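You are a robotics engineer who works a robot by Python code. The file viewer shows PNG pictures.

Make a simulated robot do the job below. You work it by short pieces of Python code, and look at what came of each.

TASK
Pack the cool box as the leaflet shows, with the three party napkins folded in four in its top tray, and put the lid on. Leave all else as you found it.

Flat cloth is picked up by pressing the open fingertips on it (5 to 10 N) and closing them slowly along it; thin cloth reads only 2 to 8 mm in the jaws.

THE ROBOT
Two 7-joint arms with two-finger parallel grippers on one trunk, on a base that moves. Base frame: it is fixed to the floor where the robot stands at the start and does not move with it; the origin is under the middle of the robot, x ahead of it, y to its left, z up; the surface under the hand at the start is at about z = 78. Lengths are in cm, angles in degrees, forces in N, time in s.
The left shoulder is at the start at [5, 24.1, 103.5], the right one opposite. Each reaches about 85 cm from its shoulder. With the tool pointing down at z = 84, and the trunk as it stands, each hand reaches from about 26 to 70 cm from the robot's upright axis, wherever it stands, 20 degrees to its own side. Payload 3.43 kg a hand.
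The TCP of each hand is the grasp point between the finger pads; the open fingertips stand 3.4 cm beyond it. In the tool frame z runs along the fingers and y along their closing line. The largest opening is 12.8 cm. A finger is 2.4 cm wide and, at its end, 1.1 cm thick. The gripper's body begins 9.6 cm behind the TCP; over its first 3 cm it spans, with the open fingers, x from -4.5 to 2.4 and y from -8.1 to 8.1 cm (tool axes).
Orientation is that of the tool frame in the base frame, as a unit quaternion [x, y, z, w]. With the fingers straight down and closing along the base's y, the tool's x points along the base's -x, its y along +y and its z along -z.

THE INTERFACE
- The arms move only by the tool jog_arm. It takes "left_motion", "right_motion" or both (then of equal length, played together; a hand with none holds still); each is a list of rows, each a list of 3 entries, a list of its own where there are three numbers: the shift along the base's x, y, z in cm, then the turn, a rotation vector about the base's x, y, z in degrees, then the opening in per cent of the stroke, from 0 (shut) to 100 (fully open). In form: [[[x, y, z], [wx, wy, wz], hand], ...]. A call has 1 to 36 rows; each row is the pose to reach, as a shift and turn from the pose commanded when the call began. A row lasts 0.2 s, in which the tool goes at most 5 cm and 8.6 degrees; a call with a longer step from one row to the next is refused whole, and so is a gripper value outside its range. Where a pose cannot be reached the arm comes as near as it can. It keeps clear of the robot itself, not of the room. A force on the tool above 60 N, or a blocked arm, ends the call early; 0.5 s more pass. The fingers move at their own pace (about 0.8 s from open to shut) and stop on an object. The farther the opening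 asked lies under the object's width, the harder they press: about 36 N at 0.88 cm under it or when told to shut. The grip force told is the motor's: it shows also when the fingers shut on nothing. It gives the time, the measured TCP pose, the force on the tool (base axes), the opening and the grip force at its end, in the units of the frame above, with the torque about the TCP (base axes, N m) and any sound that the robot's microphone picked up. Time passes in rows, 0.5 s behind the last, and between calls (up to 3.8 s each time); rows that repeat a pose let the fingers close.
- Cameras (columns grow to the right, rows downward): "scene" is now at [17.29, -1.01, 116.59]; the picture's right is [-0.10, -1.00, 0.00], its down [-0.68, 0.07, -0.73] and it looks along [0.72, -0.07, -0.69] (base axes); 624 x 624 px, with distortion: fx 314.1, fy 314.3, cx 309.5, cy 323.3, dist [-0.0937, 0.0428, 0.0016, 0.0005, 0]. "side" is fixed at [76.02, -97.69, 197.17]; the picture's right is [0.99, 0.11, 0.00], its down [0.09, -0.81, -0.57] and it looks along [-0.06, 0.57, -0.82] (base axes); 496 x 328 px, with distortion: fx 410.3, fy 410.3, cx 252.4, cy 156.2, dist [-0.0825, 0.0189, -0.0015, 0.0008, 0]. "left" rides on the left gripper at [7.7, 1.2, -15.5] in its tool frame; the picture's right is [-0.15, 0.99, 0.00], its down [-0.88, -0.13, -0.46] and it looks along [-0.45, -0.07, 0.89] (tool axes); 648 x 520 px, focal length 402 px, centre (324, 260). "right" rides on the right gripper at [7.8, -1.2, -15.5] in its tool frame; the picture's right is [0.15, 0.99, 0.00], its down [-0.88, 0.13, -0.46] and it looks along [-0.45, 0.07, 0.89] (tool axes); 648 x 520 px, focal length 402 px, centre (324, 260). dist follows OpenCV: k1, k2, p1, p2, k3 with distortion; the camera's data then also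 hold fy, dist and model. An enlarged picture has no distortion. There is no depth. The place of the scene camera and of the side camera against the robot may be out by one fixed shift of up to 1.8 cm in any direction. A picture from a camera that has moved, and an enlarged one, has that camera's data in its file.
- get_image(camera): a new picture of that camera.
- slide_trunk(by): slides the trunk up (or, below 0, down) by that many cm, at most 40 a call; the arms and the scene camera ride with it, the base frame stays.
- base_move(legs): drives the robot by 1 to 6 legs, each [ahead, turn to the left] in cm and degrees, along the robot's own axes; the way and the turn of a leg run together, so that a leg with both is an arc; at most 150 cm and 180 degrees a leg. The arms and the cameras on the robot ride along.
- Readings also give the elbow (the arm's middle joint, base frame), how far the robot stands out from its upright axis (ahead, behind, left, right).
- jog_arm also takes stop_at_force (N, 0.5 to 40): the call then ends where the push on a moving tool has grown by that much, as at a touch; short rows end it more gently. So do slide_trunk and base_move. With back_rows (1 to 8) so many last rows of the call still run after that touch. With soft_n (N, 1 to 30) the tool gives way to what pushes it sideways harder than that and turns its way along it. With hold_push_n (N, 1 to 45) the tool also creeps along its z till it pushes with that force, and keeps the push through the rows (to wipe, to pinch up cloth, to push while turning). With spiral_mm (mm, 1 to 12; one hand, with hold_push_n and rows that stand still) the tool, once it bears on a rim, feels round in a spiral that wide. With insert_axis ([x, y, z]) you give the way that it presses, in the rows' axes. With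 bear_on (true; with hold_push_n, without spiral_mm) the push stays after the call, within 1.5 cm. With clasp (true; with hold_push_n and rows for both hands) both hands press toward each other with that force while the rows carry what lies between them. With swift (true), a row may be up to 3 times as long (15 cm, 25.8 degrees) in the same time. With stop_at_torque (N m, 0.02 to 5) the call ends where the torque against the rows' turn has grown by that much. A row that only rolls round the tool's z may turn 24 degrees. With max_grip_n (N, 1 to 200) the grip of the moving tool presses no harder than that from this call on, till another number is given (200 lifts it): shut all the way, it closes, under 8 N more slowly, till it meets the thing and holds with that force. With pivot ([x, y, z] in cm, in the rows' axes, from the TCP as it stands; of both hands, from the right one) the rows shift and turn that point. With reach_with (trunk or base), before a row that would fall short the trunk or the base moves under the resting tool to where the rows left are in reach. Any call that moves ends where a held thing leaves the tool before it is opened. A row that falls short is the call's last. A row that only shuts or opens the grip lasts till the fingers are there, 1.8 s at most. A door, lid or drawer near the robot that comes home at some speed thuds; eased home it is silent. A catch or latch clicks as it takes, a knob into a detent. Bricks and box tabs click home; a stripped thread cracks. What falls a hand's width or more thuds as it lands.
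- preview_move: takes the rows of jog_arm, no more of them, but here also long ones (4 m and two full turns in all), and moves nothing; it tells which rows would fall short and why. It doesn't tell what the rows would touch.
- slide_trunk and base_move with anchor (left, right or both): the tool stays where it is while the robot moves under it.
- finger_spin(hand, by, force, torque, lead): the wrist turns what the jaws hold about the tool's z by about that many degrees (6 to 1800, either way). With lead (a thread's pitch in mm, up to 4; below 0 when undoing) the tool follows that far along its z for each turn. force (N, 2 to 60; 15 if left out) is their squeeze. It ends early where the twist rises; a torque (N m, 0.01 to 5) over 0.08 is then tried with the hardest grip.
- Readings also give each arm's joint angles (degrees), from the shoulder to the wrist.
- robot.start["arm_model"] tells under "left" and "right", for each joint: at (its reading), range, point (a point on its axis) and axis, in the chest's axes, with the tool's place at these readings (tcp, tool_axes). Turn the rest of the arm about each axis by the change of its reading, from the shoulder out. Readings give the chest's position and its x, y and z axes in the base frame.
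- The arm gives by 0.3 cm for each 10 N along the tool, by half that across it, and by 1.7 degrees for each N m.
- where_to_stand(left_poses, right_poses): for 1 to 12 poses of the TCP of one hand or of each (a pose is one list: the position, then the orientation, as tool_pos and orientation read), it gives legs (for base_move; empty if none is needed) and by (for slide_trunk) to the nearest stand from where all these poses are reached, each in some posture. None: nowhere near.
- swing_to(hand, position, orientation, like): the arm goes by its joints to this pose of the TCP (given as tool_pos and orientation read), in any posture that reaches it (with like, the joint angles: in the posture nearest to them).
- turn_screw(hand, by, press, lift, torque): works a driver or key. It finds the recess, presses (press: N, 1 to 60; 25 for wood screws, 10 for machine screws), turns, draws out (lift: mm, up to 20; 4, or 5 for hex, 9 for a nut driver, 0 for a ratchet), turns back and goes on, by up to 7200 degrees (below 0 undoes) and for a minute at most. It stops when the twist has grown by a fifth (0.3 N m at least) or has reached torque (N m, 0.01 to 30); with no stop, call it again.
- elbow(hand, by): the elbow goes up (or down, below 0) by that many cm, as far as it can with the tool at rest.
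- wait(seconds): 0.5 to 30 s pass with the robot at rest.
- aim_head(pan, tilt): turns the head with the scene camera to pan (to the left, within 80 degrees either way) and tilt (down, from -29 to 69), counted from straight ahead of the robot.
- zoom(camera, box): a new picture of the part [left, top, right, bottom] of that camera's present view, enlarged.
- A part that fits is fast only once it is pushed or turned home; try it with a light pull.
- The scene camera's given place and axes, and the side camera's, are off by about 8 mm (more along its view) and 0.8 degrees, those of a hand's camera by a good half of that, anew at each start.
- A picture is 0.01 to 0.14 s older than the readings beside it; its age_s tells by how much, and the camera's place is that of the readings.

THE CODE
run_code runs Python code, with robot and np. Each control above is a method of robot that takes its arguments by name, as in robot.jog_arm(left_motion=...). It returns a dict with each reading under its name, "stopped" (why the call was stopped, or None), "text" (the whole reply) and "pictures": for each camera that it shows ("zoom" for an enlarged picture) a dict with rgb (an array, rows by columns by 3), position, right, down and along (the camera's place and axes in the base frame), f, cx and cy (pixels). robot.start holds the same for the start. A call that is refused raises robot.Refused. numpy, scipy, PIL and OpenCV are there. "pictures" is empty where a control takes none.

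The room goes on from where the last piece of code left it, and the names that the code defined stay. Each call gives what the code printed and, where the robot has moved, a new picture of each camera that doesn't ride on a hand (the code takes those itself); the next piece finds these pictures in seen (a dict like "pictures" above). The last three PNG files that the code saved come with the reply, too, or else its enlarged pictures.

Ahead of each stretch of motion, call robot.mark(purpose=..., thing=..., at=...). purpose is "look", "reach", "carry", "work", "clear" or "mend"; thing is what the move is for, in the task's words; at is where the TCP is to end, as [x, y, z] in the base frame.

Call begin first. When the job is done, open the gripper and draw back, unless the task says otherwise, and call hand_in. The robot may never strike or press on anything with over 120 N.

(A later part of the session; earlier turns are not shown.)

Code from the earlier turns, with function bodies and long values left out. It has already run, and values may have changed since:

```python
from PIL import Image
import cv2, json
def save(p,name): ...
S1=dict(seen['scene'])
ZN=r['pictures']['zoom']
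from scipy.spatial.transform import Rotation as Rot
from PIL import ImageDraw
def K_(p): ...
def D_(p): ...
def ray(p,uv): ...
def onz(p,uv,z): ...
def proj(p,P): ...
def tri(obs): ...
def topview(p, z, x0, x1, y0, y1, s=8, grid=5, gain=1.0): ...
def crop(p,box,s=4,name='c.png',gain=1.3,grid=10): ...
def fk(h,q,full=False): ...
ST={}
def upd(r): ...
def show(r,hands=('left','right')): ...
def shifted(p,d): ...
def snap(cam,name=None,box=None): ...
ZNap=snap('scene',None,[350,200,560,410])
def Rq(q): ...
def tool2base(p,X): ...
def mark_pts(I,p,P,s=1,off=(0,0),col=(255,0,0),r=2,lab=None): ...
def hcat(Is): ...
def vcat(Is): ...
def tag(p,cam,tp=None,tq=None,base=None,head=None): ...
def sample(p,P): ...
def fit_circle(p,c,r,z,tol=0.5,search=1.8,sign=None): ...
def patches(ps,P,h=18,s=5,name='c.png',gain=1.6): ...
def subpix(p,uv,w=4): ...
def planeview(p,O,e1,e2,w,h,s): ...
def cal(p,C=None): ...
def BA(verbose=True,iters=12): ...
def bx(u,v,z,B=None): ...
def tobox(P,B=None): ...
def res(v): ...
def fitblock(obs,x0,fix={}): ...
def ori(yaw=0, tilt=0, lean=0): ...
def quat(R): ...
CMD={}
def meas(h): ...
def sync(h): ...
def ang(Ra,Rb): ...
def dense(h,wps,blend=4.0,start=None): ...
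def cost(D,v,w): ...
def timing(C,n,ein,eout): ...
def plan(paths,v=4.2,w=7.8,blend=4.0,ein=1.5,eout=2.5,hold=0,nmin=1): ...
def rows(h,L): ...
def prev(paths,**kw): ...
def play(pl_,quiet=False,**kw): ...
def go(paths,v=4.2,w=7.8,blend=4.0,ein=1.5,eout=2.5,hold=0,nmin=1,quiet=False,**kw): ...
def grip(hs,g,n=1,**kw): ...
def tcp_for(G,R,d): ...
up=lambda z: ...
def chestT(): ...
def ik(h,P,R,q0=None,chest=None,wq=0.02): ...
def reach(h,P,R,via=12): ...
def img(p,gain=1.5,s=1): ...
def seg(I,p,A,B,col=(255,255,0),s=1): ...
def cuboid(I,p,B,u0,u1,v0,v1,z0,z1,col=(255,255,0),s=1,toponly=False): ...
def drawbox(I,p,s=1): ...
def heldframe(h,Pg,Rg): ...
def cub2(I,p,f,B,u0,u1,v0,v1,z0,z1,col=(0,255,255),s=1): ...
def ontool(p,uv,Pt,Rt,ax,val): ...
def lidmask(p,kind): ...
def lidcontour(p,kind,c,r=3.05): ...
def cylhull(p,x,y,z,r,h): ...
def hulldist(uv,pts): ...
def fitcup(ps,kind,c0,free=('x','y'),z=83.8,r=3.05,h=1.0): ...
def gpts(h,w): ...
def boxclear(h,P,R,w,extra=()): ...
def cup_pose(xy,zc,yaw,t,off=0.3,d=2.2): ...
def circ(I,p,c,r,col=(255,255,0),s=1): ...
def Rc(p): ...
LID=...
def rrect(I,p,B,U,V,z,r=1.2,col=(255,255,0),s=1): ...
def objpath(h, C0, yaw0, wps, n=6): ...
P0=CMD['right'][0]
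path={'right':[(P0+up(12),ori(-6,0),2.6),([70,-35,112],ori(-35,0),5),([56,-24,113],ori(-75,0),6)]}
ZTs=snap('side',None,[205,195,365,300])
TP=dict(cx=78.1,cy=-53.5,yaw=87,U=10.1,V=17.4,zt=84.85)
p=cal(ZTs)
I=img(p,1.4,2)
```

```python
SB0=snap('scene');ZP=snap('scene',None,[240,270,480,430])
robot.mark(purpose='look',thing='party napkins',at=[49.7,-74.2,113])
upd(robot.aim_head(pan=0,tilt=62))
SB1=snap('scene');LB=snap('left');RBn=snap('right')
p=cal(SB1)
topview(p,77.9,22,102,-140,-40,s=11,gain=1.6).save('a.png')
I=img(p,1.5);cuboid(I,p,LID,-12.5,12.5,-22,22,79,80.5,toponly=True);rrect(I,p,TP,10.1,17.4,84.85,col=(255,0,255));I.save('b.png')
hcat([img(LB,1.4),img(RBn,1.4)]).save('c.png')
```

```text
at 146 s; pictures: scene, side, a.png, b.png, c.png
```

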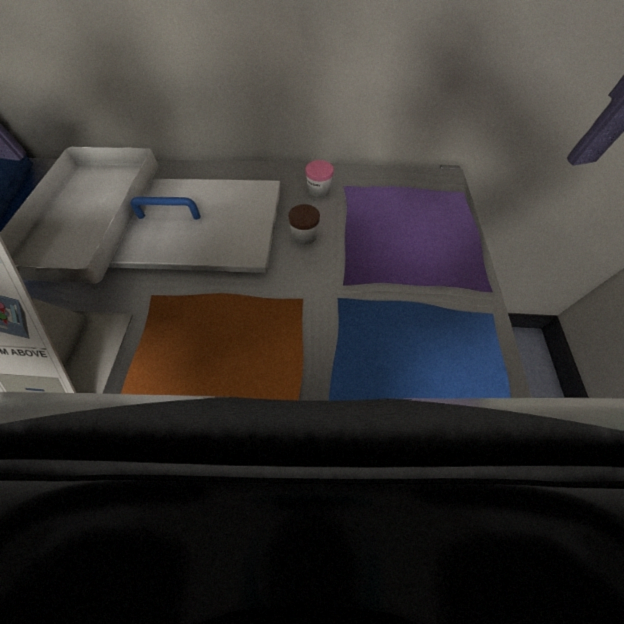

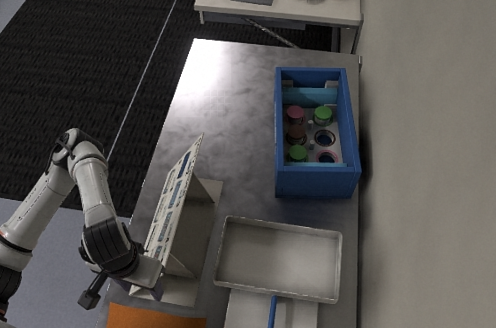

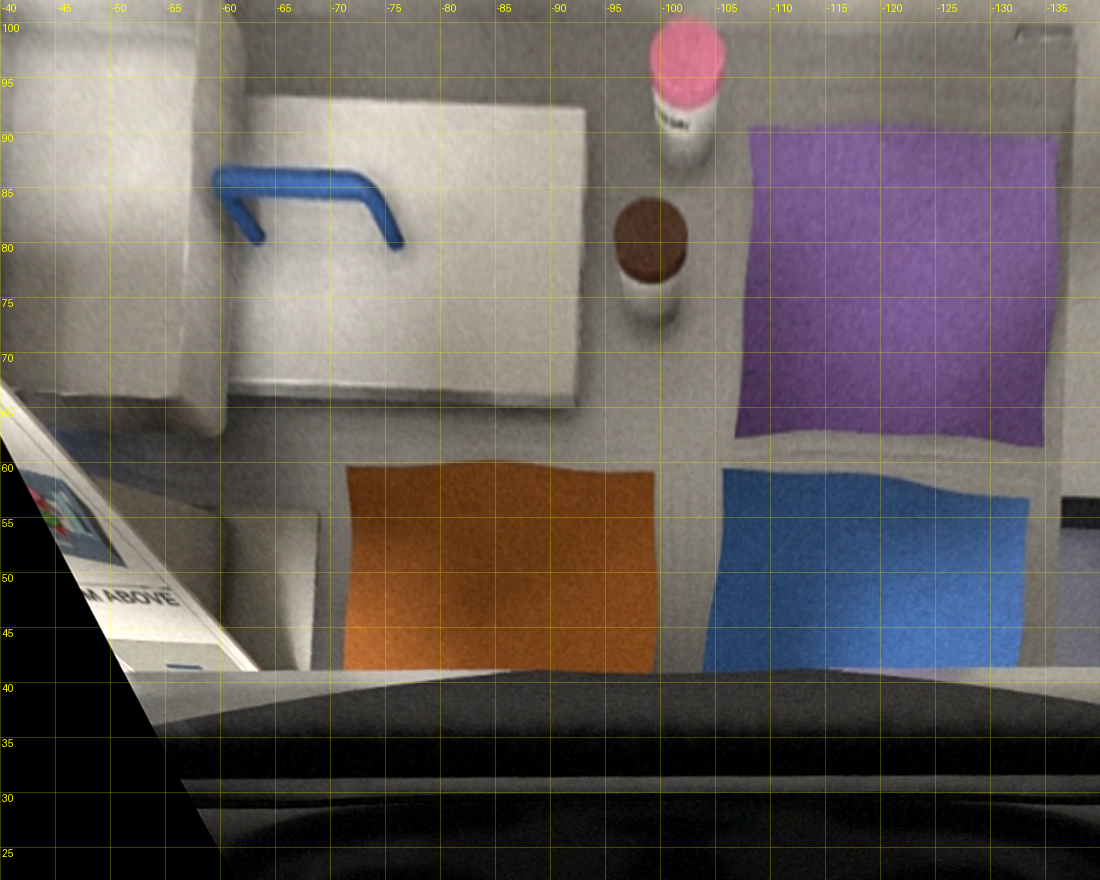

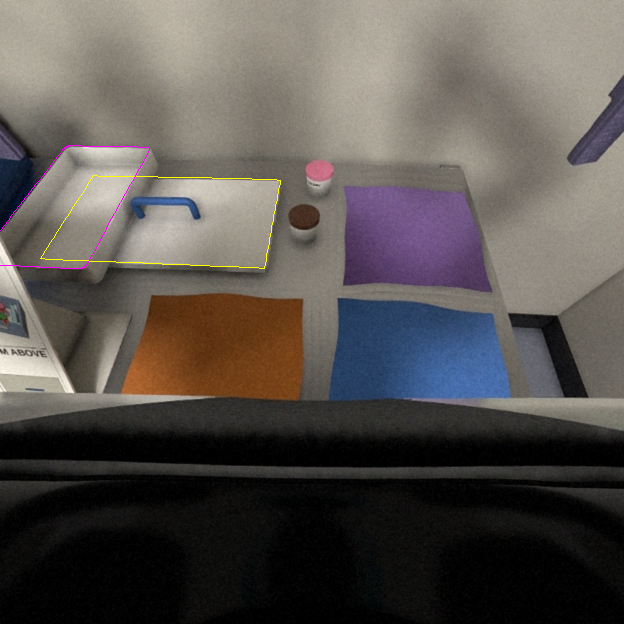

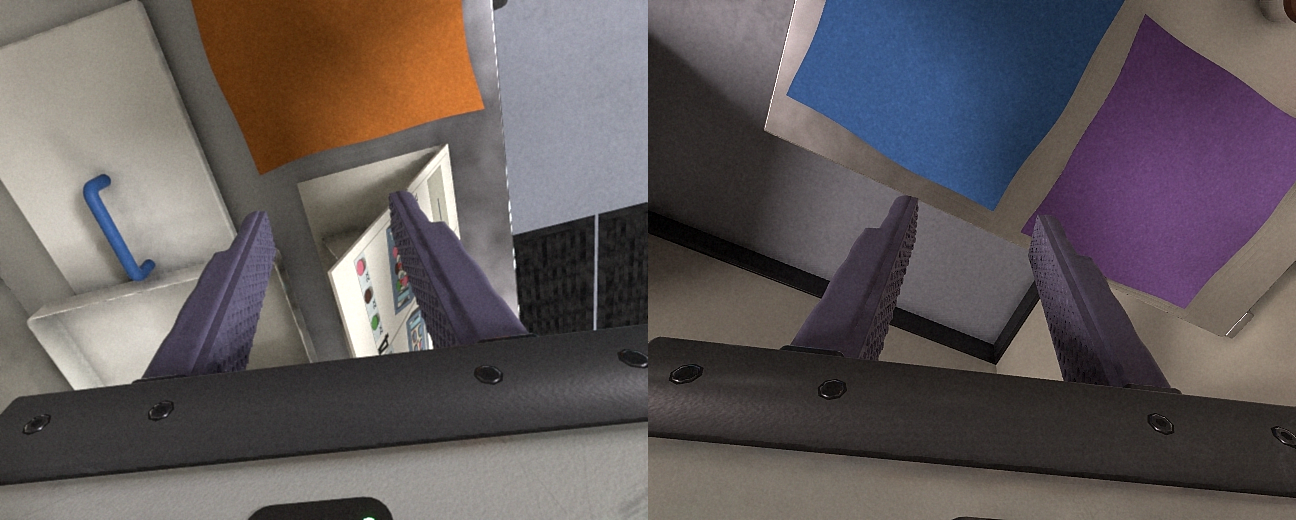

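```python
Z1=snap('left',None,[180,0,500,200]);Z2=snap('right',None,[120,0,480,230]);Z3=snap('scene',None,[130,280,320,400])
def napmask(p,kind):
    im=cv2.GaussianBlur(p['rgb'].astype(np.float32),(0,0),0.8);r,g,b=im[...,0],im[...,1],im[...,2];s=r+g+b+6
    return {'o':(r-b)/s-0.28,'b':(b-r)/s-0.12,'p':((r+b)/2-g)/s-0.08}[kind]
def outline(p,kind,z=78.0):
    m=(napmask(p,kind)>0).astype(np.uint8);m=cv2.morphologyEx(m,cv2.MORPH_OPEN,np.ones((3,3)))
    c=max(cv2.findContours(m,cv2.RETR_EXTERNAL,cv2.CHAIN_APPROX_NONE)[0],key=cv2.contourArea)[:,0].astype(float)
    H,W=m.shape;c=c[(c[:,0]>1)&(c[:,1]>1)&(c[:,0]<W-2)&(c[:,1]<H-2)]
    q=cal(p);return np.array([onz(q,uv,z) for uv in c])
try:
    import matplotlib;matplotlib.use('Agg');import matplotlib.pyplot as plt;HAVE=True
except Exception as e: HAVE=False;print(e)
O1=outline(Z1,'o');O2=outline(Z2,'b');O3=outline(Z3,'o')
def plot2(series,name,W=1200,H=300):
    I=Image.new('RGB',(W,H*len(series)),'white');d=ImageDraw.Draw(I)
    for k,(x,y) in enumerate(series):
        X=20+(x-x.min())/np.ptp(x)*(W-40);Y=k*H+20+(y-y.min())/np.ptp(y)*(H-40)
        for a in np.arange(np.ceil(x.min()),x.max()):
            u=20+(a-x.min())/np.ptp(x)*(W-40);d.line([(u,k*H),(u,k*H+H)],fill=(220,220,220));d.text((u,k*H),'%g'%a,fill='black')
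        for a,b in zip(X,Y):d.ellipse([a-1,b-1,a+1,b+1],fill='red')
        d.text((5,k*H+15),'range %.2f'%np.ptp(y),fill='blue')
    I.save(name)
a=O1[(O1[:,1]>-72.5)&(O1[:,0]>32.3)&(O1[:,0]<59.2)];b=O2[(O2[:,1]<-129)&(O2[:,0]>29.8)&(O2[:,0]<56.3)];c=O3[(O3[:,0]>58.7)&(O3[:,1]<-72.3)&(O3[:,1]>-98.8)]
plot2([(a[:,0],a[:,1]),(b[:,0],b[:,1]-np.polyval(np.polyfit(b[:,0],b[:,1],1),b[:,0])),(c[:,1],c[:,0])],'a.png')
save(Z1,'b.png');snap('scene','c.png',[270,270,374,374]);
```

```text
No module named 'matplotlib'
at 146 s; pictures: a.png, b.png, c.png
```

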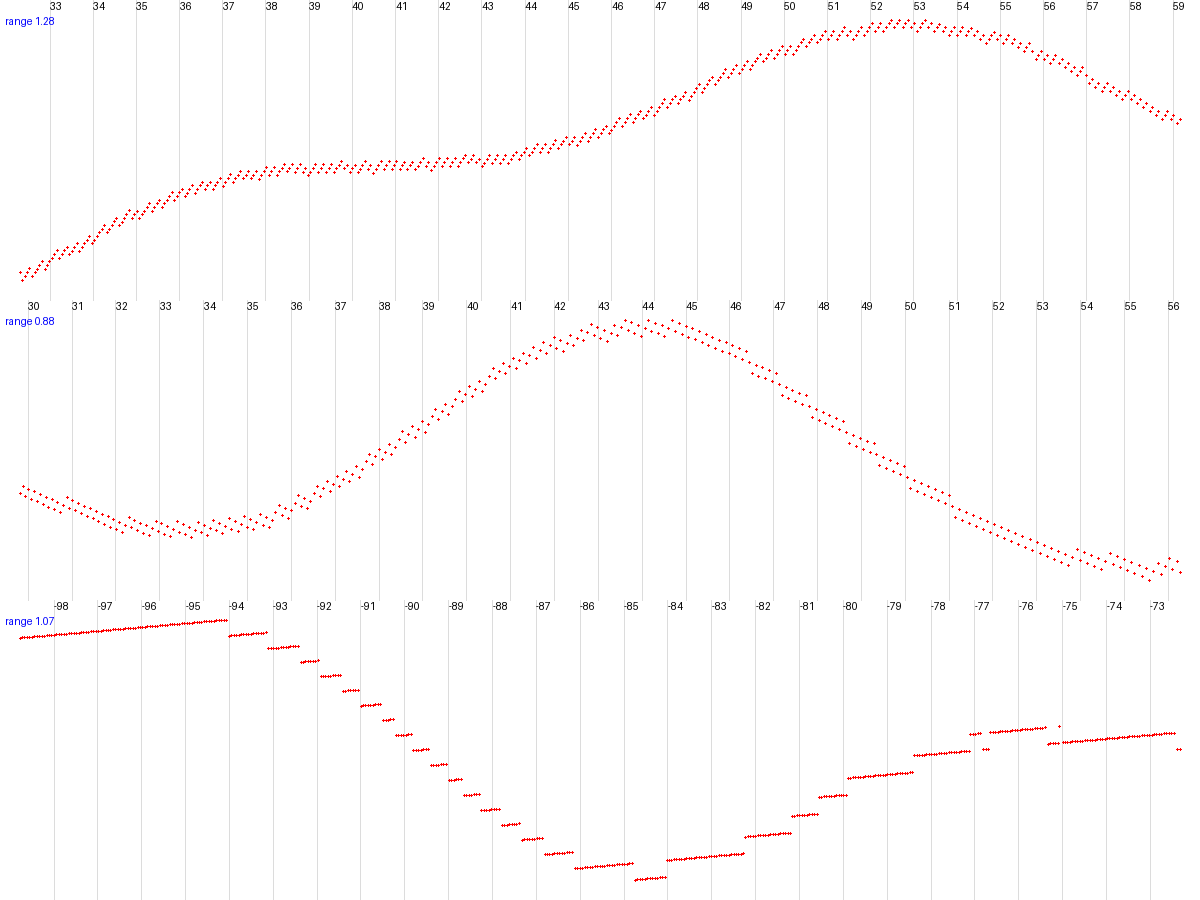

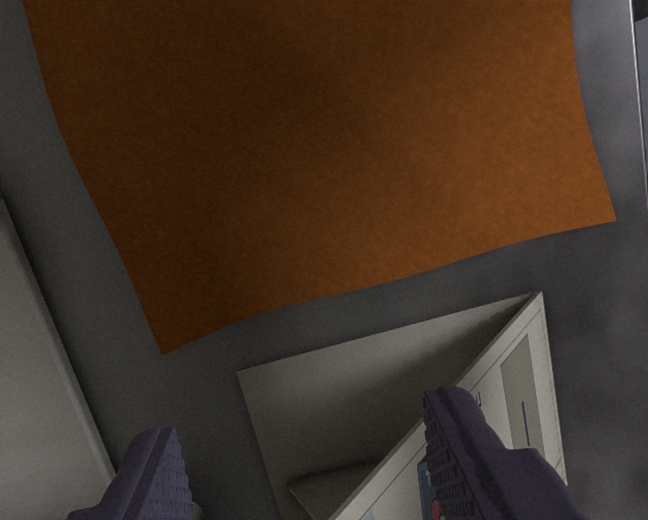

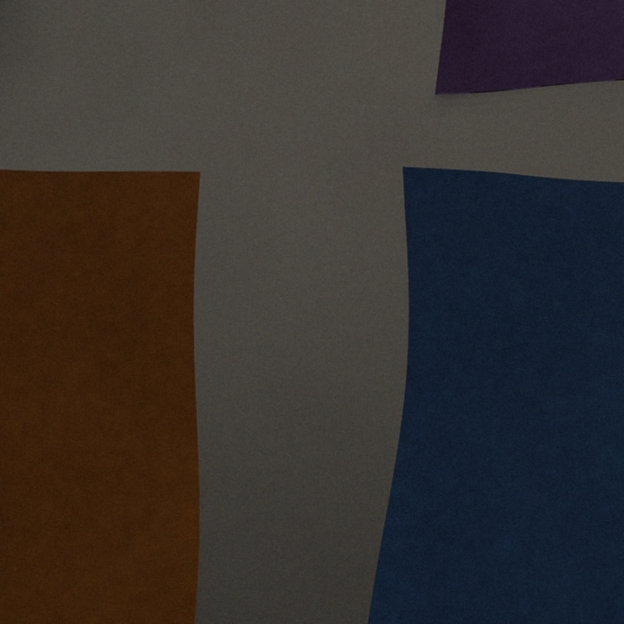

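```python
print(onz(cal(Z1),(162,354),78),onz(cal(Z1),(616,221),78),[onz(cal(SB1),uv,78) for uv in[(303.5,298.5),(337.5,297.5),(493,314),(343,285.5),(492,291.5),(463,191),(344,186)]])
print(onz(cal(RBn),(139,94),78),onz(cal(RBn),(344,212),78),onz(cal(ZN),(233,513),78),onz(cal(ZN),(393,376),78),onz(cal(ZN),(406,357),78),onz(cal(ZN),(542,274),78))
ZT=77.9
def tip(xy,z,R): return np.array([xy[0],xy[1],z],float)-3.4*R[:,2]
def pv(paths,**kw):
    pl_=plan(paths,v=6,w=12,ein=0,eout=0,blend=0);n=len(next(iter(pl_.values())));idx=np.unique(np.linspace(0,n-1,min(n,36)).round().astype(int))
    t=robot.preview_move(**{h+'_motion':rows(h,[L[i] for i in idx]) for h,L in pl_.items()})['text'];return n,t[:420]
for yl,yr,tl,tr in((-76.5,-96,0,-8),(-76.5,-96,0,-14),(-76.5,-96.5,0,0)):
    Rl=ori(90,tl);Rr=ori(-90,tr);Pl=tip((45.7,yl),ZT,Rl);Pr=tip((45.4,yr),ZT,Rr)
    print(ik('left',Pl,Rl),ik('right',Pr,Rr))
    print(pv({'left':[(Pl+up(20),Rl,4),(Pl,)],'right':[(Pr+up(20),Rr,4),(Pr,)]}))
```

```text
[ 59.59 -71.48  78.  ] [ 31.35 -70.54  78.  ] [array([ 59.07, -99.62,  78.  ]), array([  59.39, -105.71,   78.  ]), array([  56.49, -133.57,   78.  ]), array([  62.04, -106.8 ,   78.  ]), array([  61.38, -134.74,   78.  ]), array([  89.73, -135.94,   78.  ]), array([  90.24, -108.17,   78.  ])]
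[  28.89 -130.11   78.  ] [  56.8  -133.67   78.  ] [ 31.13 -70.41  78.  ] [ 30.77 -97.64  78.  ] [  31.22 -101.85   78.  ] [  28.43 -129.22   78.  ]
(array([  89.96,   63.2 , -114.47,  131.62, -106.86,   71.95,  -19.19]), 0.0, np.float64(0.0), array([ 34.58, -50.36, 114.74]), 28.7) (array([  84.14,    9.48, -105.43,  110.11, -103.25,   68.97,   13.61]), 0.0, np.float64(0.0), array([  50.07, -128.57,  111.9 ]), 38.2)
(9, 'every row is in reach')
(array([  89.96,   63.2 , -114.47,  131.62, -106.86,   71.95,  -19.19]), 0.0, np.float64(0.0), array([ 34.58, -50.36, 114.74]), 28.7) (array([  80.4 ,   15.45, -103.31,  114.01, -108.13,   65.84,   12.24]), 0.0, np.float64(0.0), array([  49.3 , -131.75,  110.06]), 36.6)
(9, 'every row is in reach')
(array([  89.96,   63.2 , -114.47,  131.62, -106.86,   71.95,  -19.19]), 0.0, np.float64(0.0), array([ 34.58, -50.36, 114.74]), 28.7) (array([  88.29,    2.32, -108.28,  104.73,  -96.55,   72.73,   13.99]), 0.0, np.float64(0.0), array([  50.39, -124.72,  114.03]), 40.4)
(9, 'every row is in reach')
at 146 s; pictures: scene, side
```

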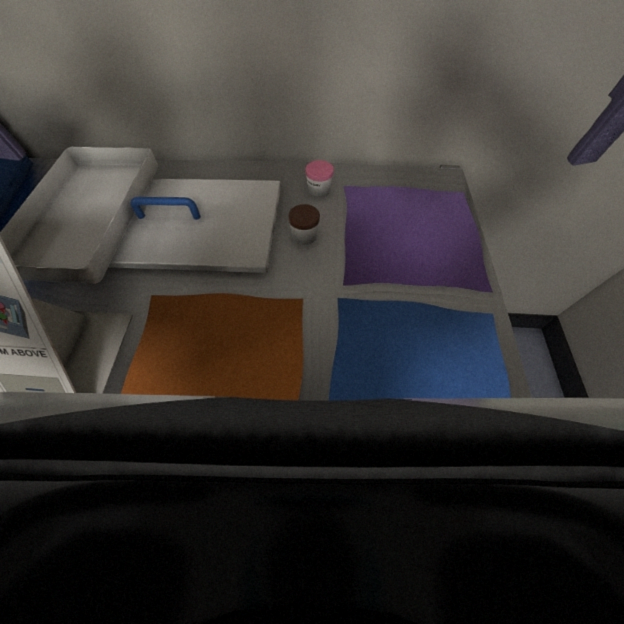

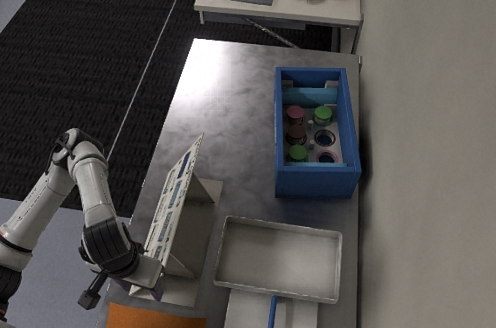

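```python
Rl=ori(89,1);Rr=ori(-91,-7);Pl=tip((45.7,-76.3),ZT,Rl);Pr=tip((45.3,-96.4),ZT,Rr)
robot.mark(purpose='reach',thing='orange napkin',at=Pl.round(1).tolist())
r=show(robot.elbow(hand='left',by=10),('left',))
path={'left':[(Pl+[0,-1.5,22],Rl,4.0),(Pl+[0,-0.7,12],)],'right':[(Pr+[0,-6,22],Rr,4.0),(Pr+[0,-2.5,12],)]}
prev(path);go(path)
Lh=snap('left');Rh_=snap('right');hcat([img(Lh,1.3),img(Rh_,1.3)]).save('a.png');snap('side','b.png',[40,200,240,328]);
```

```text
t 147.9 stopped: None base [13.98, -101.28, -0.0] chest [14.22, -101.47, 115.59]
  left pos [49.73, -74.15, 113.0] q [-0.646, 0.763, 0.0, -0.002] F [-0.4, 0.4, 0.3] T [-0.04, -0.07, -0.02] w 6.03 gf 0.0 
     J [163.3, 48.5, -140.0, 112.2, -47.0, 89.0, -57.1] elbow [26.6, -54.9, 135.7]
  TEXT: stops so far: 1
10 rows: every row is in reach
t 150.5 stopped: None base [13.98, -101.28, -0.0] chest [14.24, -101.45, 115.52]
  left pos [45.78, -77.05, 93.32] q [-0.702, 0.712, 0.006, 0.004] F [-0.5, -1.7, 0.3] T [0.32, -0.19, 0.04] w 3.93 gf 0.1 
     J [124.4, 60.8, -124.8, 135.6, -81.5, 76.7, -22.4] elbow [33.3, -51.0, 123.9]
  right pos [45.32, -99.33, 93.24] q [0.712, 0.7, 0.042, -0.044] F [0.0, -1.6, 0.0] T [0.25, 0.02, 0.06] w 4.14 gf 0.1 
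     J [113.5, 12.5, -108.5, 117.8, -75.7, 61.6, 10.3] elbow [47.8, -130.3, 127.2]
  TEXT: left joints allow a turn about the tool's z of: [150.0, -190.0] | right joints allow a turn about the tool's z of: [220.0, -180.0] | stops so far: 1
    err left [0.08 0.01 0.02] 0.32
    err right [ 0.03 -0.02 -0.03] 0.23
at 151 s; pictures: scene, side, a.png, b.png
```

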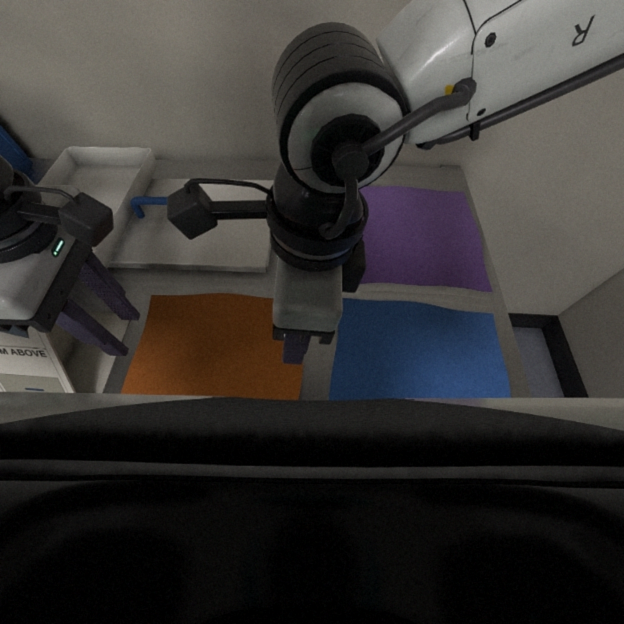

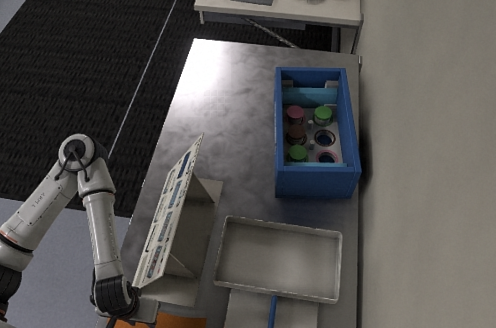

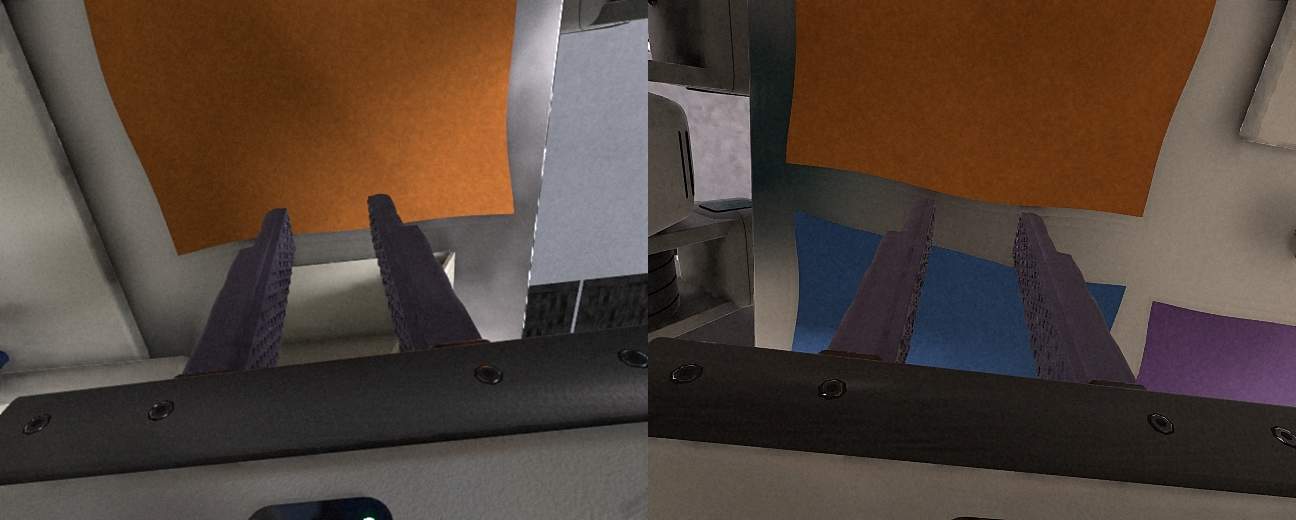

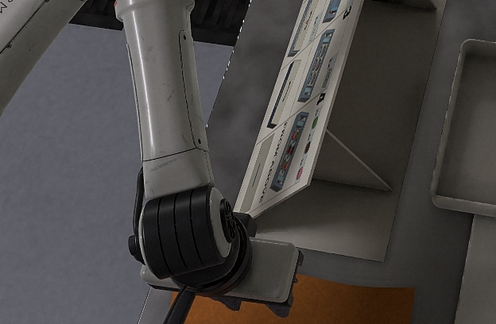

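```python
go({'left':[(Pl+up(0.5),Rl,4.0)],'right':[(Pr+up(0.6),Rr,4.0)]},v=2.8)
def pinch(hs,w0,F=7,step=0.5,pre=4):
    ws=[w0]*pre+list(np.arange(w0-step,1.15,-step))+[0,0]
    return play({h:[[CMD[h][0],CMD[h][1],w] for w in ws] for h in hs},hold_push_n=F,max_grip_n=200)
robot.mark(purpose='work',thing='orange napkin',at=Pl.round(1).tolist())
r=pinch(['left','right'],4.0)
Lh=snap('left');Rh_=snap('right');hcat([img(Lh,1.3),img(Rh_,1.3)]).save('a.png');snap('scene','b.png',[110,260,330,410]);
```

```text
t 152.1 stopped: None base [13.98, -101.28, -0.0] chest [14.24, -101.45, 115.62]
  left pos [45.76, -76.36, 81.74] q [-0.702, 0.713, 0.006, 0.004] F [-1.3, -1.3, -1.4] T [0.18, -0.24, 0.07] w 3.93 gf 0.1 
     J [98.1, 60.9, -122.8, 131.6, -104.8, 69.2, -18.7] elbow [35.5, -50.9, 116.9]
  right pos [45.35, -96.82, 81.88] q [0.712, 0.7, 0.042, -0.044] F [0.5, 0.4, 0.8] T [0.04, 0.12, 0.2] w 4.14 gf 0.0 
     J [101.3, 2.7, -119.6, 110.4, -91.0, 52.3, 17.0] elbow [50.0, -125.1, 120.7]
  TEXT: left joints allow a turn about the tool's z of: [150.0, -190.0] | right joints allow a turn about the tool's z of: [150.0, -190.0] | stops so far: 1
    err left [ 0.06 -0.   -0.06] 0.28
    err right [ 0.06 -0.01  0.01] 0.23
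t 159.9 stopped: None base [13.98, -101.28, -0.0] chest [14.16, -101.47, 115.62]
  left pos [45.83, -76.39, 81.5] q [-0.699, 0.715, 0.004, 0.005] F [-0.9, -1.0, 6.7] T [0.05, -0.11, -0.02] w 0.18 gf 32.5 
     J [97.3, 61.0, -122.5, 131.4, -105.5, 68.9, -19.1] elbow [35.5, -50.9, 116.7]
  right pos [45.28, -96.68, 81.63] q [0.711, 0.701, 0.043, -0.042] F [-0.2, -1.3, 5.8] T [0.31, 0.01, 0.08] w 0.18 gf 35.5 
     J [100.8, 2.3, -119.7, 110.1, -91.6, 52.4, 17.1] elbow [50.0, -124.9, 120.5]
  TEXT: left joints allow a turn about the tool's z of: [150.0, -190.0] | right joints allow a turn about the tool's z of: [150.0, -190.0] | stops so far: 1
    err left [0. 0. 0.] 0.0
    err right [0. 0. 0.] 0.0
at 160 s; pictures: scene, side, a.png, b.png
```

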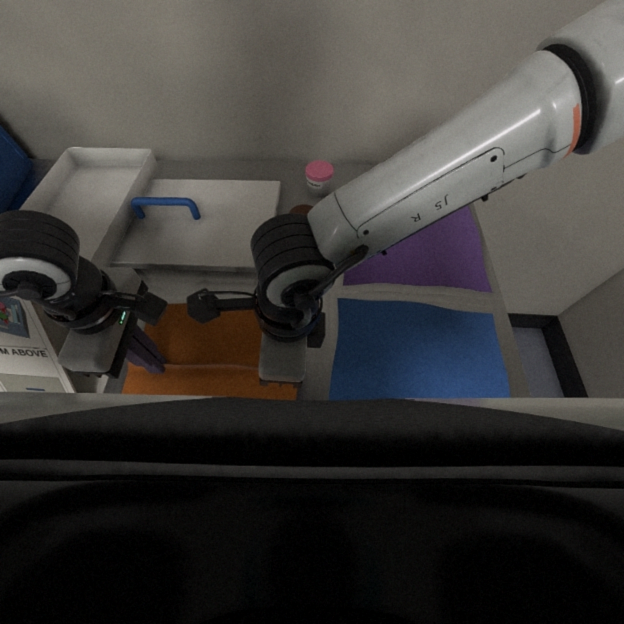

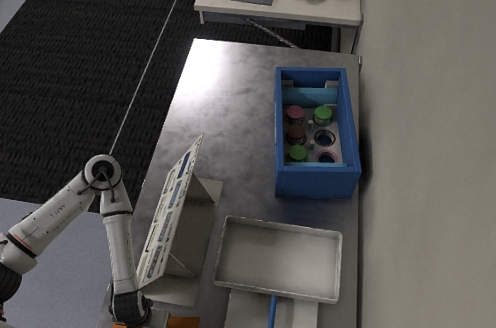

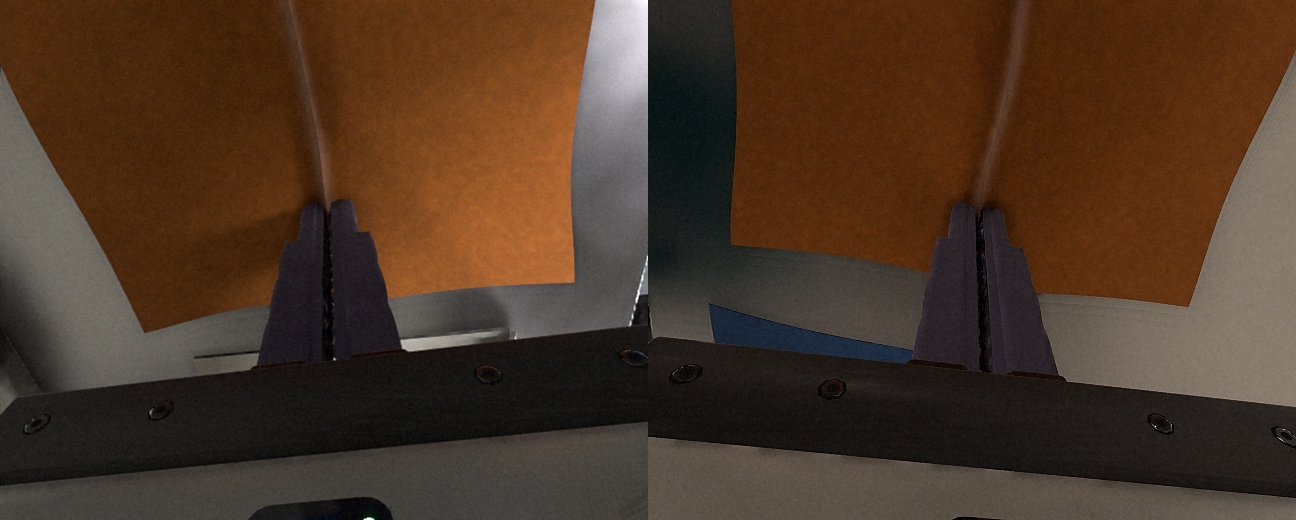

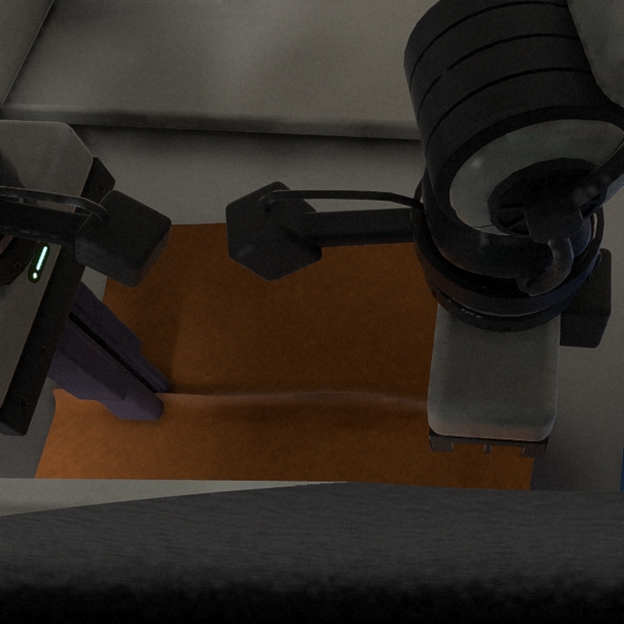

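```python
PL0,PR0=CMD['left'][0].copy(),CMD['right'][0].copy()
d=np.array([-1,-2,13.2])
path={'left':[(PL0+[0,0,6],),(PL0+d,)],'right':[(PR0+[0,0,6],),(PR0+d,)]}
prev(path);go(path,v=1.8)
Lh=snap('left');Rh_=snap('right');hcat([img(Lh,1.3),img(Rh_,1.3)]).save('a.png');snap('scene','b.png',[70,240,330,410]);snap('side','c.png',[70,250,230,328]);
```

```text
5 rows: every row is in reach
t 162.4 stopped: None base [13.98, -101.28, -0.0] chest [14.24, -101.44, 115.57]
  left pos [44.7, -78.36, 94.33] q [-0.7, 0.714, 0.006, 0.005] F [-0.9, -0.8, -2.8] T [0.07, -0.15, -0.14] w 0.18 gf 33.0 
     J [113.8, 61.7, -110.2, 137.7, -82.0, 83.5, -18.1] elbow [34.2, -50.8, 121.5]
  right pos [44.31, -98.73, 94.57] q [0.711, 0.701, 0.042, -0.042] F [-0.4, 0.6, 0.8] T [-0.01, -0.11, -0.05] w 0.18 gf 36.0 
     J [114.3, 11.7, -106.0, 118.4, -74.5, 63.3, 12.0] elbow [47.6, -129.8, 127.7]
  TEXT: left joints allow a turn about the tool's z of: [150.0, -190.0] | right joints allow a turn about the tool's z of: [220.0, -180.0] | stops so far: 1
    err left [-0.13  0.03 -0.37] 0.28
    err right [ 0.03 -0.05 -0.26] 0.11
at 163 s; pictures: scene, side, a.png, b.png, c.png
```

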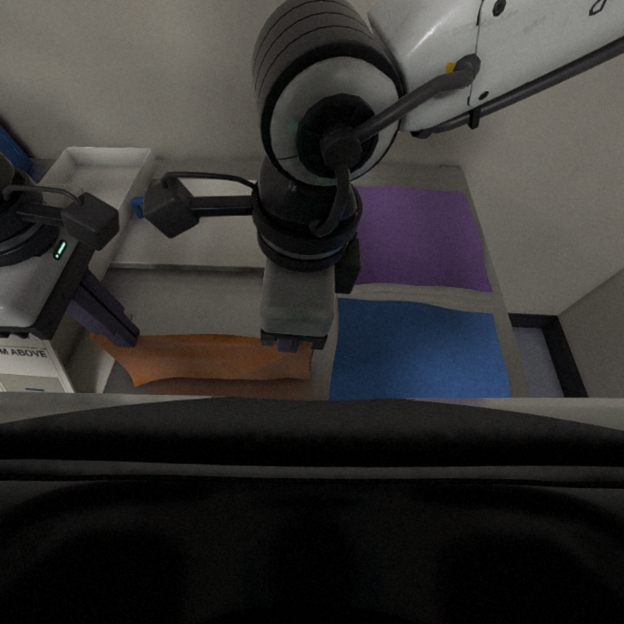

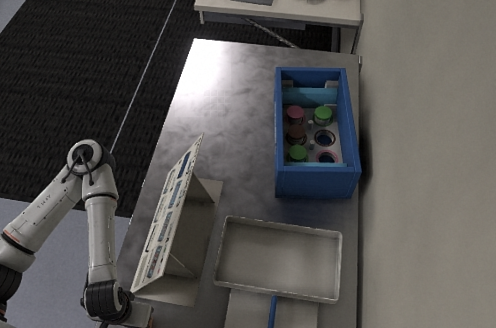

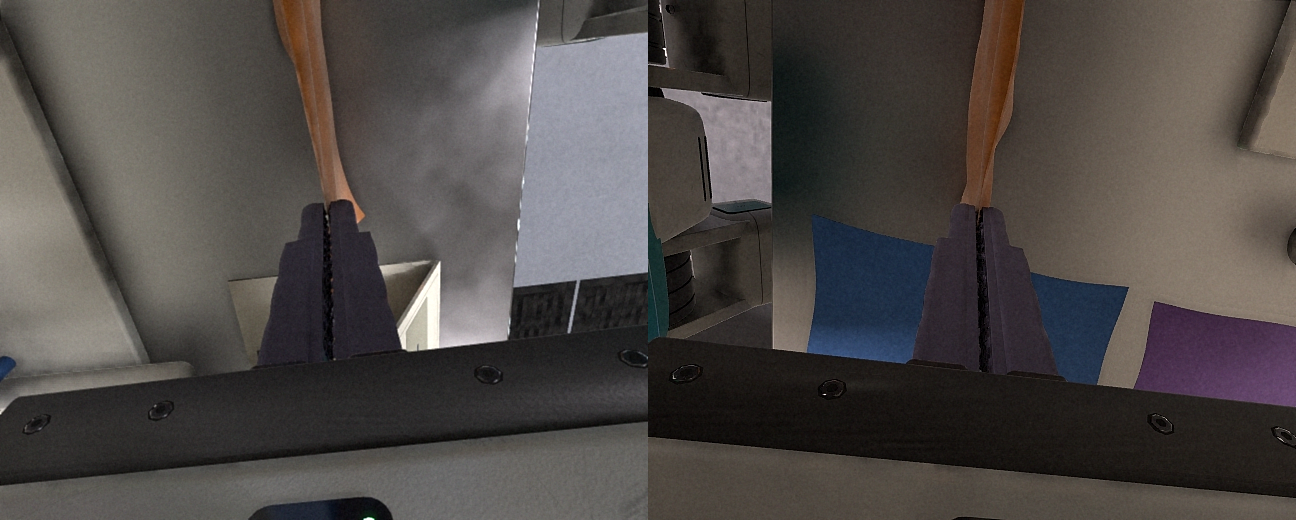

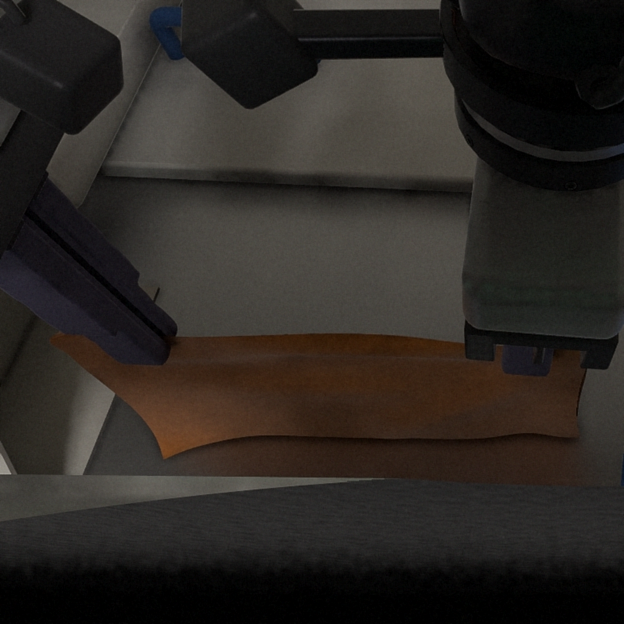

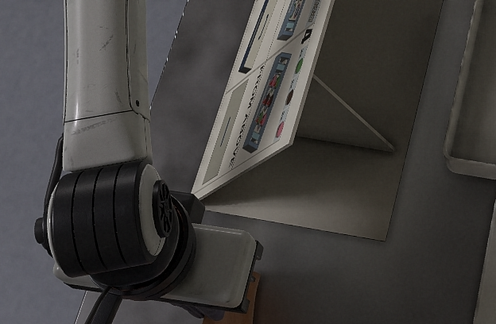

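```python
sync('left');sync('right')
r=show(robot.elbow(hand='left',by=11),('left',))
def Ry(a): return Rot.from_euler('y',a,degrees=True).as_matrix()
def Rz(a): return Rot.from_euler('z',a,degrees=True).as_matrix()
def laypath(h,prof,dirdeg=0):
    # prof: (advance, tip height, lean); fingers point back against the advance
    P0,R0_,_=CMD[h];T0=P0+3.4*R0_[:,2];A=Rz(dirdeg);out=[]
    for a,z,l in prof:
        R=A@Ry(l)@A.T@R0_;out.append((tip((T0+A[:,0]*a)[:2],z,R),R))
    return out
prof=[(1.5,89.3,1),(5,86.5,5),(9,83.3,11),(13,80.3,17),(15,78.9,20)]
LP={h:laypath(h,prof) for h in('left','right')}
print(LP['left'][-1][1][:,2],LP['left'][-1][0],LP['right'][-1][0])
prev(LP)
pl_=plan(LP,v=1.3,w=3,blend=2)
n=len(pl_['left']);k=int(n*0.6)
robot.mark(purpose='work',thing='orange napkin',at=LP['left'][-1][0].round(1).tolist())
play({h:L[:k] for h,L in pl_.items()})
rest={h:L[k:] for h,L in pl_.items()}
Lh=snap('left');Rh_=snap('right');hcat([img(Lh,1.3),img(Rh_,1.3)]).save('a.png');snap('scene','b.png',[70,240,330,410]);
```

```text
t 164.9 stopped: None base [13.98, -101.28, -0.0] chest [14.23, -101.48, 115.64]
  left pos [44.73, -78.35, 94.38] q [-0.699, 0.715, 0.007, 0.006] F [-0.2, -2.1, -2.0] T [0.28, -0.11, -0.07] w 0.18 gf 32.5 
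     J [145.1, 46.9, -146.2, 137.6, -71.9, 60.3, -23.7] elbow [32.9, -55.3, 132.7]
  TEXT: stops so far: 1
[-0.34  0.02 -0.94] [ 60.86 -78.36  82.09] [ 60.46 -98.73  82.07]
7 rows: every row is in reach
t 167.5 stopped: None base [13.98, -101.28, -0.0] chest [14.21, -101.44, 115.61]
  left pos [53.84, -78.4, 87.08] q [-0.697, 0.712, 0.068, -0.057] F [0.0, -1.8, 0.5] T [0.18, 0.0, -0.06] w 0.18 gf 32.6 
     J [111.6, 43.0, -128.0, 107.6, -72.5, 70.6, -37.6] elbow [41.5, -57.2, 123.2]
  right pos [53.35, -98.74, 87.0] q [0.713, 0.693, -0.02, -0.103] F [1.5, -0.3, -1.2] T [0.05, 0.3, 0.18] w 0.18 gf 36.3 
     J [98.8, 10.3, -110.6, 91.9, -69.5, 66.5, -14.0] elbow [50.0, -129.1, 119.6]
  TEXT: left joints allow a turn about the tool's z of: [130.0, -210.0] | right joints allow a turn about the tool's z of: [220.0, -160.0] | stops so far: 1
    err left [ 0.04 -0.04  0.03] 0.22
    err right [ 0.   -0.01 -0.08] 0.27
at 167 s; pictures: scene, side, a.png, b.png
```

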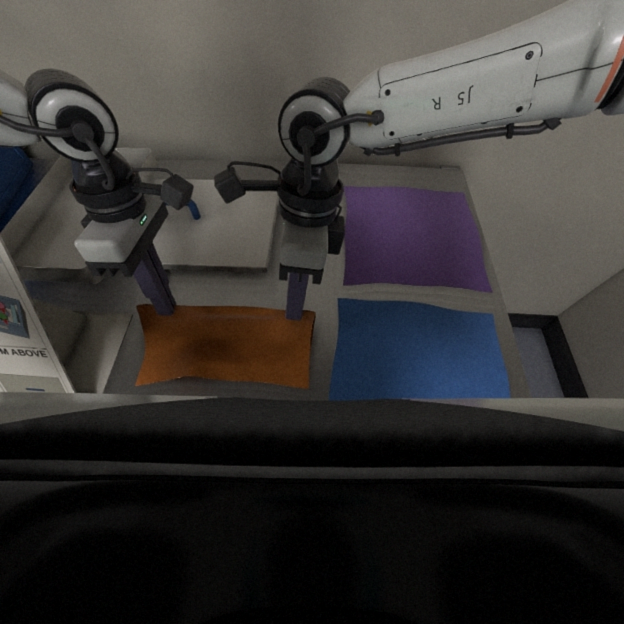

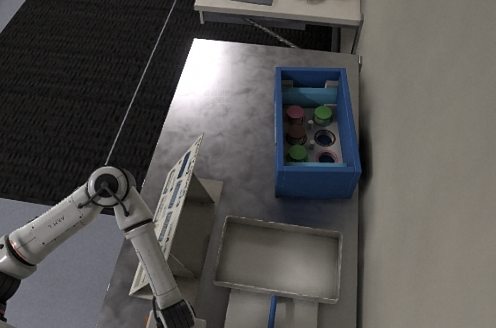

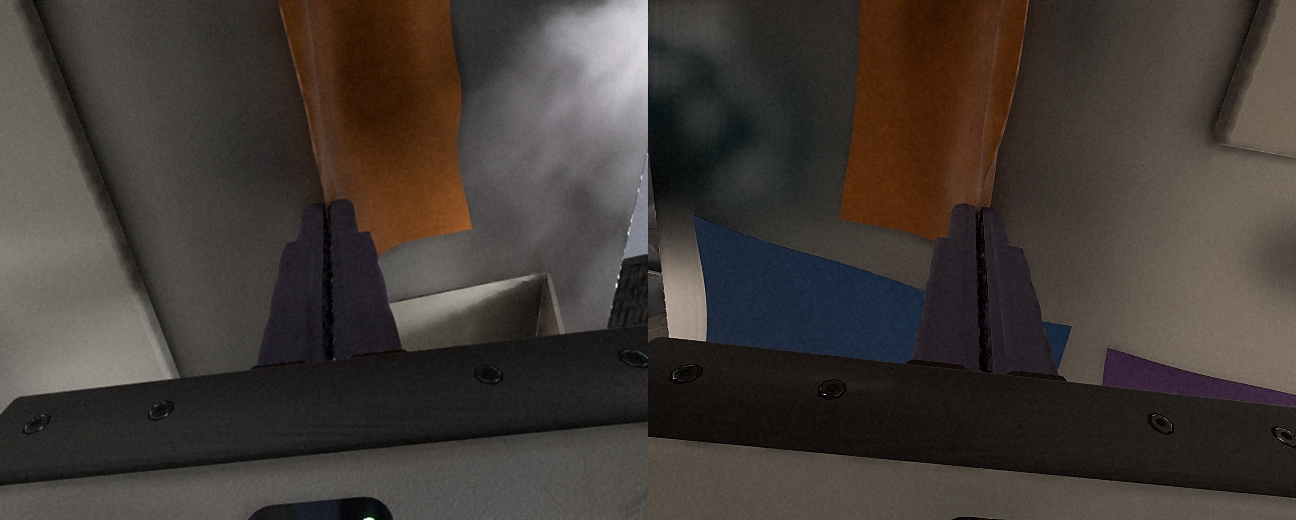

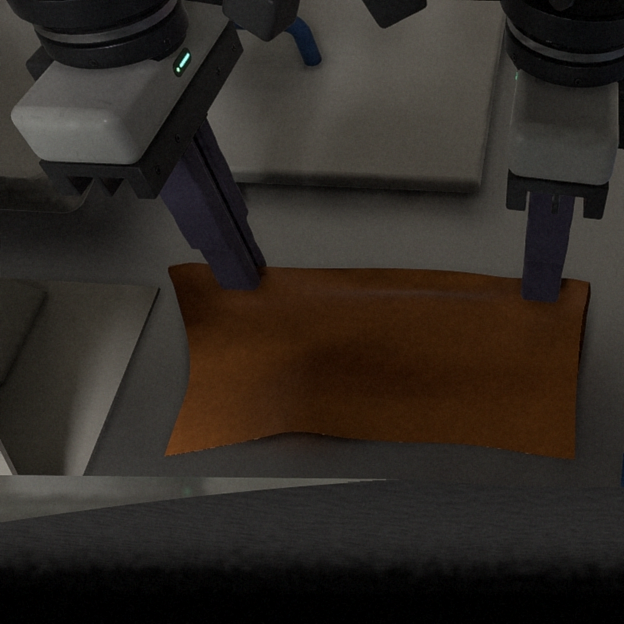

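```python
play(rest)
Lh=snap('left');Rh_=snap('right');hcat([img(Lh,1.3),img(Rh_,1.3)]).save('a.png');snap('scene','b.png',[110,250,330,400]);snap('side','c.png',[110,230,250,328]);
```

```text
t 169.6 stopped: None base [13.98, -101.28, -0.0] chest [14.23, -101.44, 115.57]
  left pos [60.88, -78.35, 82.09] q [-0.688, 0.705, 0.125, -0.119] F [1.0, -2.0, 0.8] T [0.29, 0.19, -0.21] w 0.18 gf 32.6 
     J [95.2, 30.2, -121.4, 74.1, -64.7, 80.3, -55.9] elbow [46.7, -63.0, 117.1]
  right pos [60.5, -98.7, 82.07] q [0.709, 0.682, -0.08, -0.162] F [-0.2, -0.4, 0.5] T [-0.01, -0.1, -0.09] w 0.18 gf 36.2 
     J [86.3, 0.7, -108.7, 55.8, -61.9, 78.9, -38.1] elbow [50.3, -123.9, 112.9]
  TEXT: left joints allow a turn about the tool's z of: [120.0, -230.0] | right joints allow a turn about the tool's z of: [220.0, -130.0] | stops so far: 1
    err left [ 0.02  0.01 -0.  ] 0.31
    err right [ 0.04  0.03 -0.  ] 0.34
at 170 s; pictures: scene, side, a.png, b.png, c.png
```

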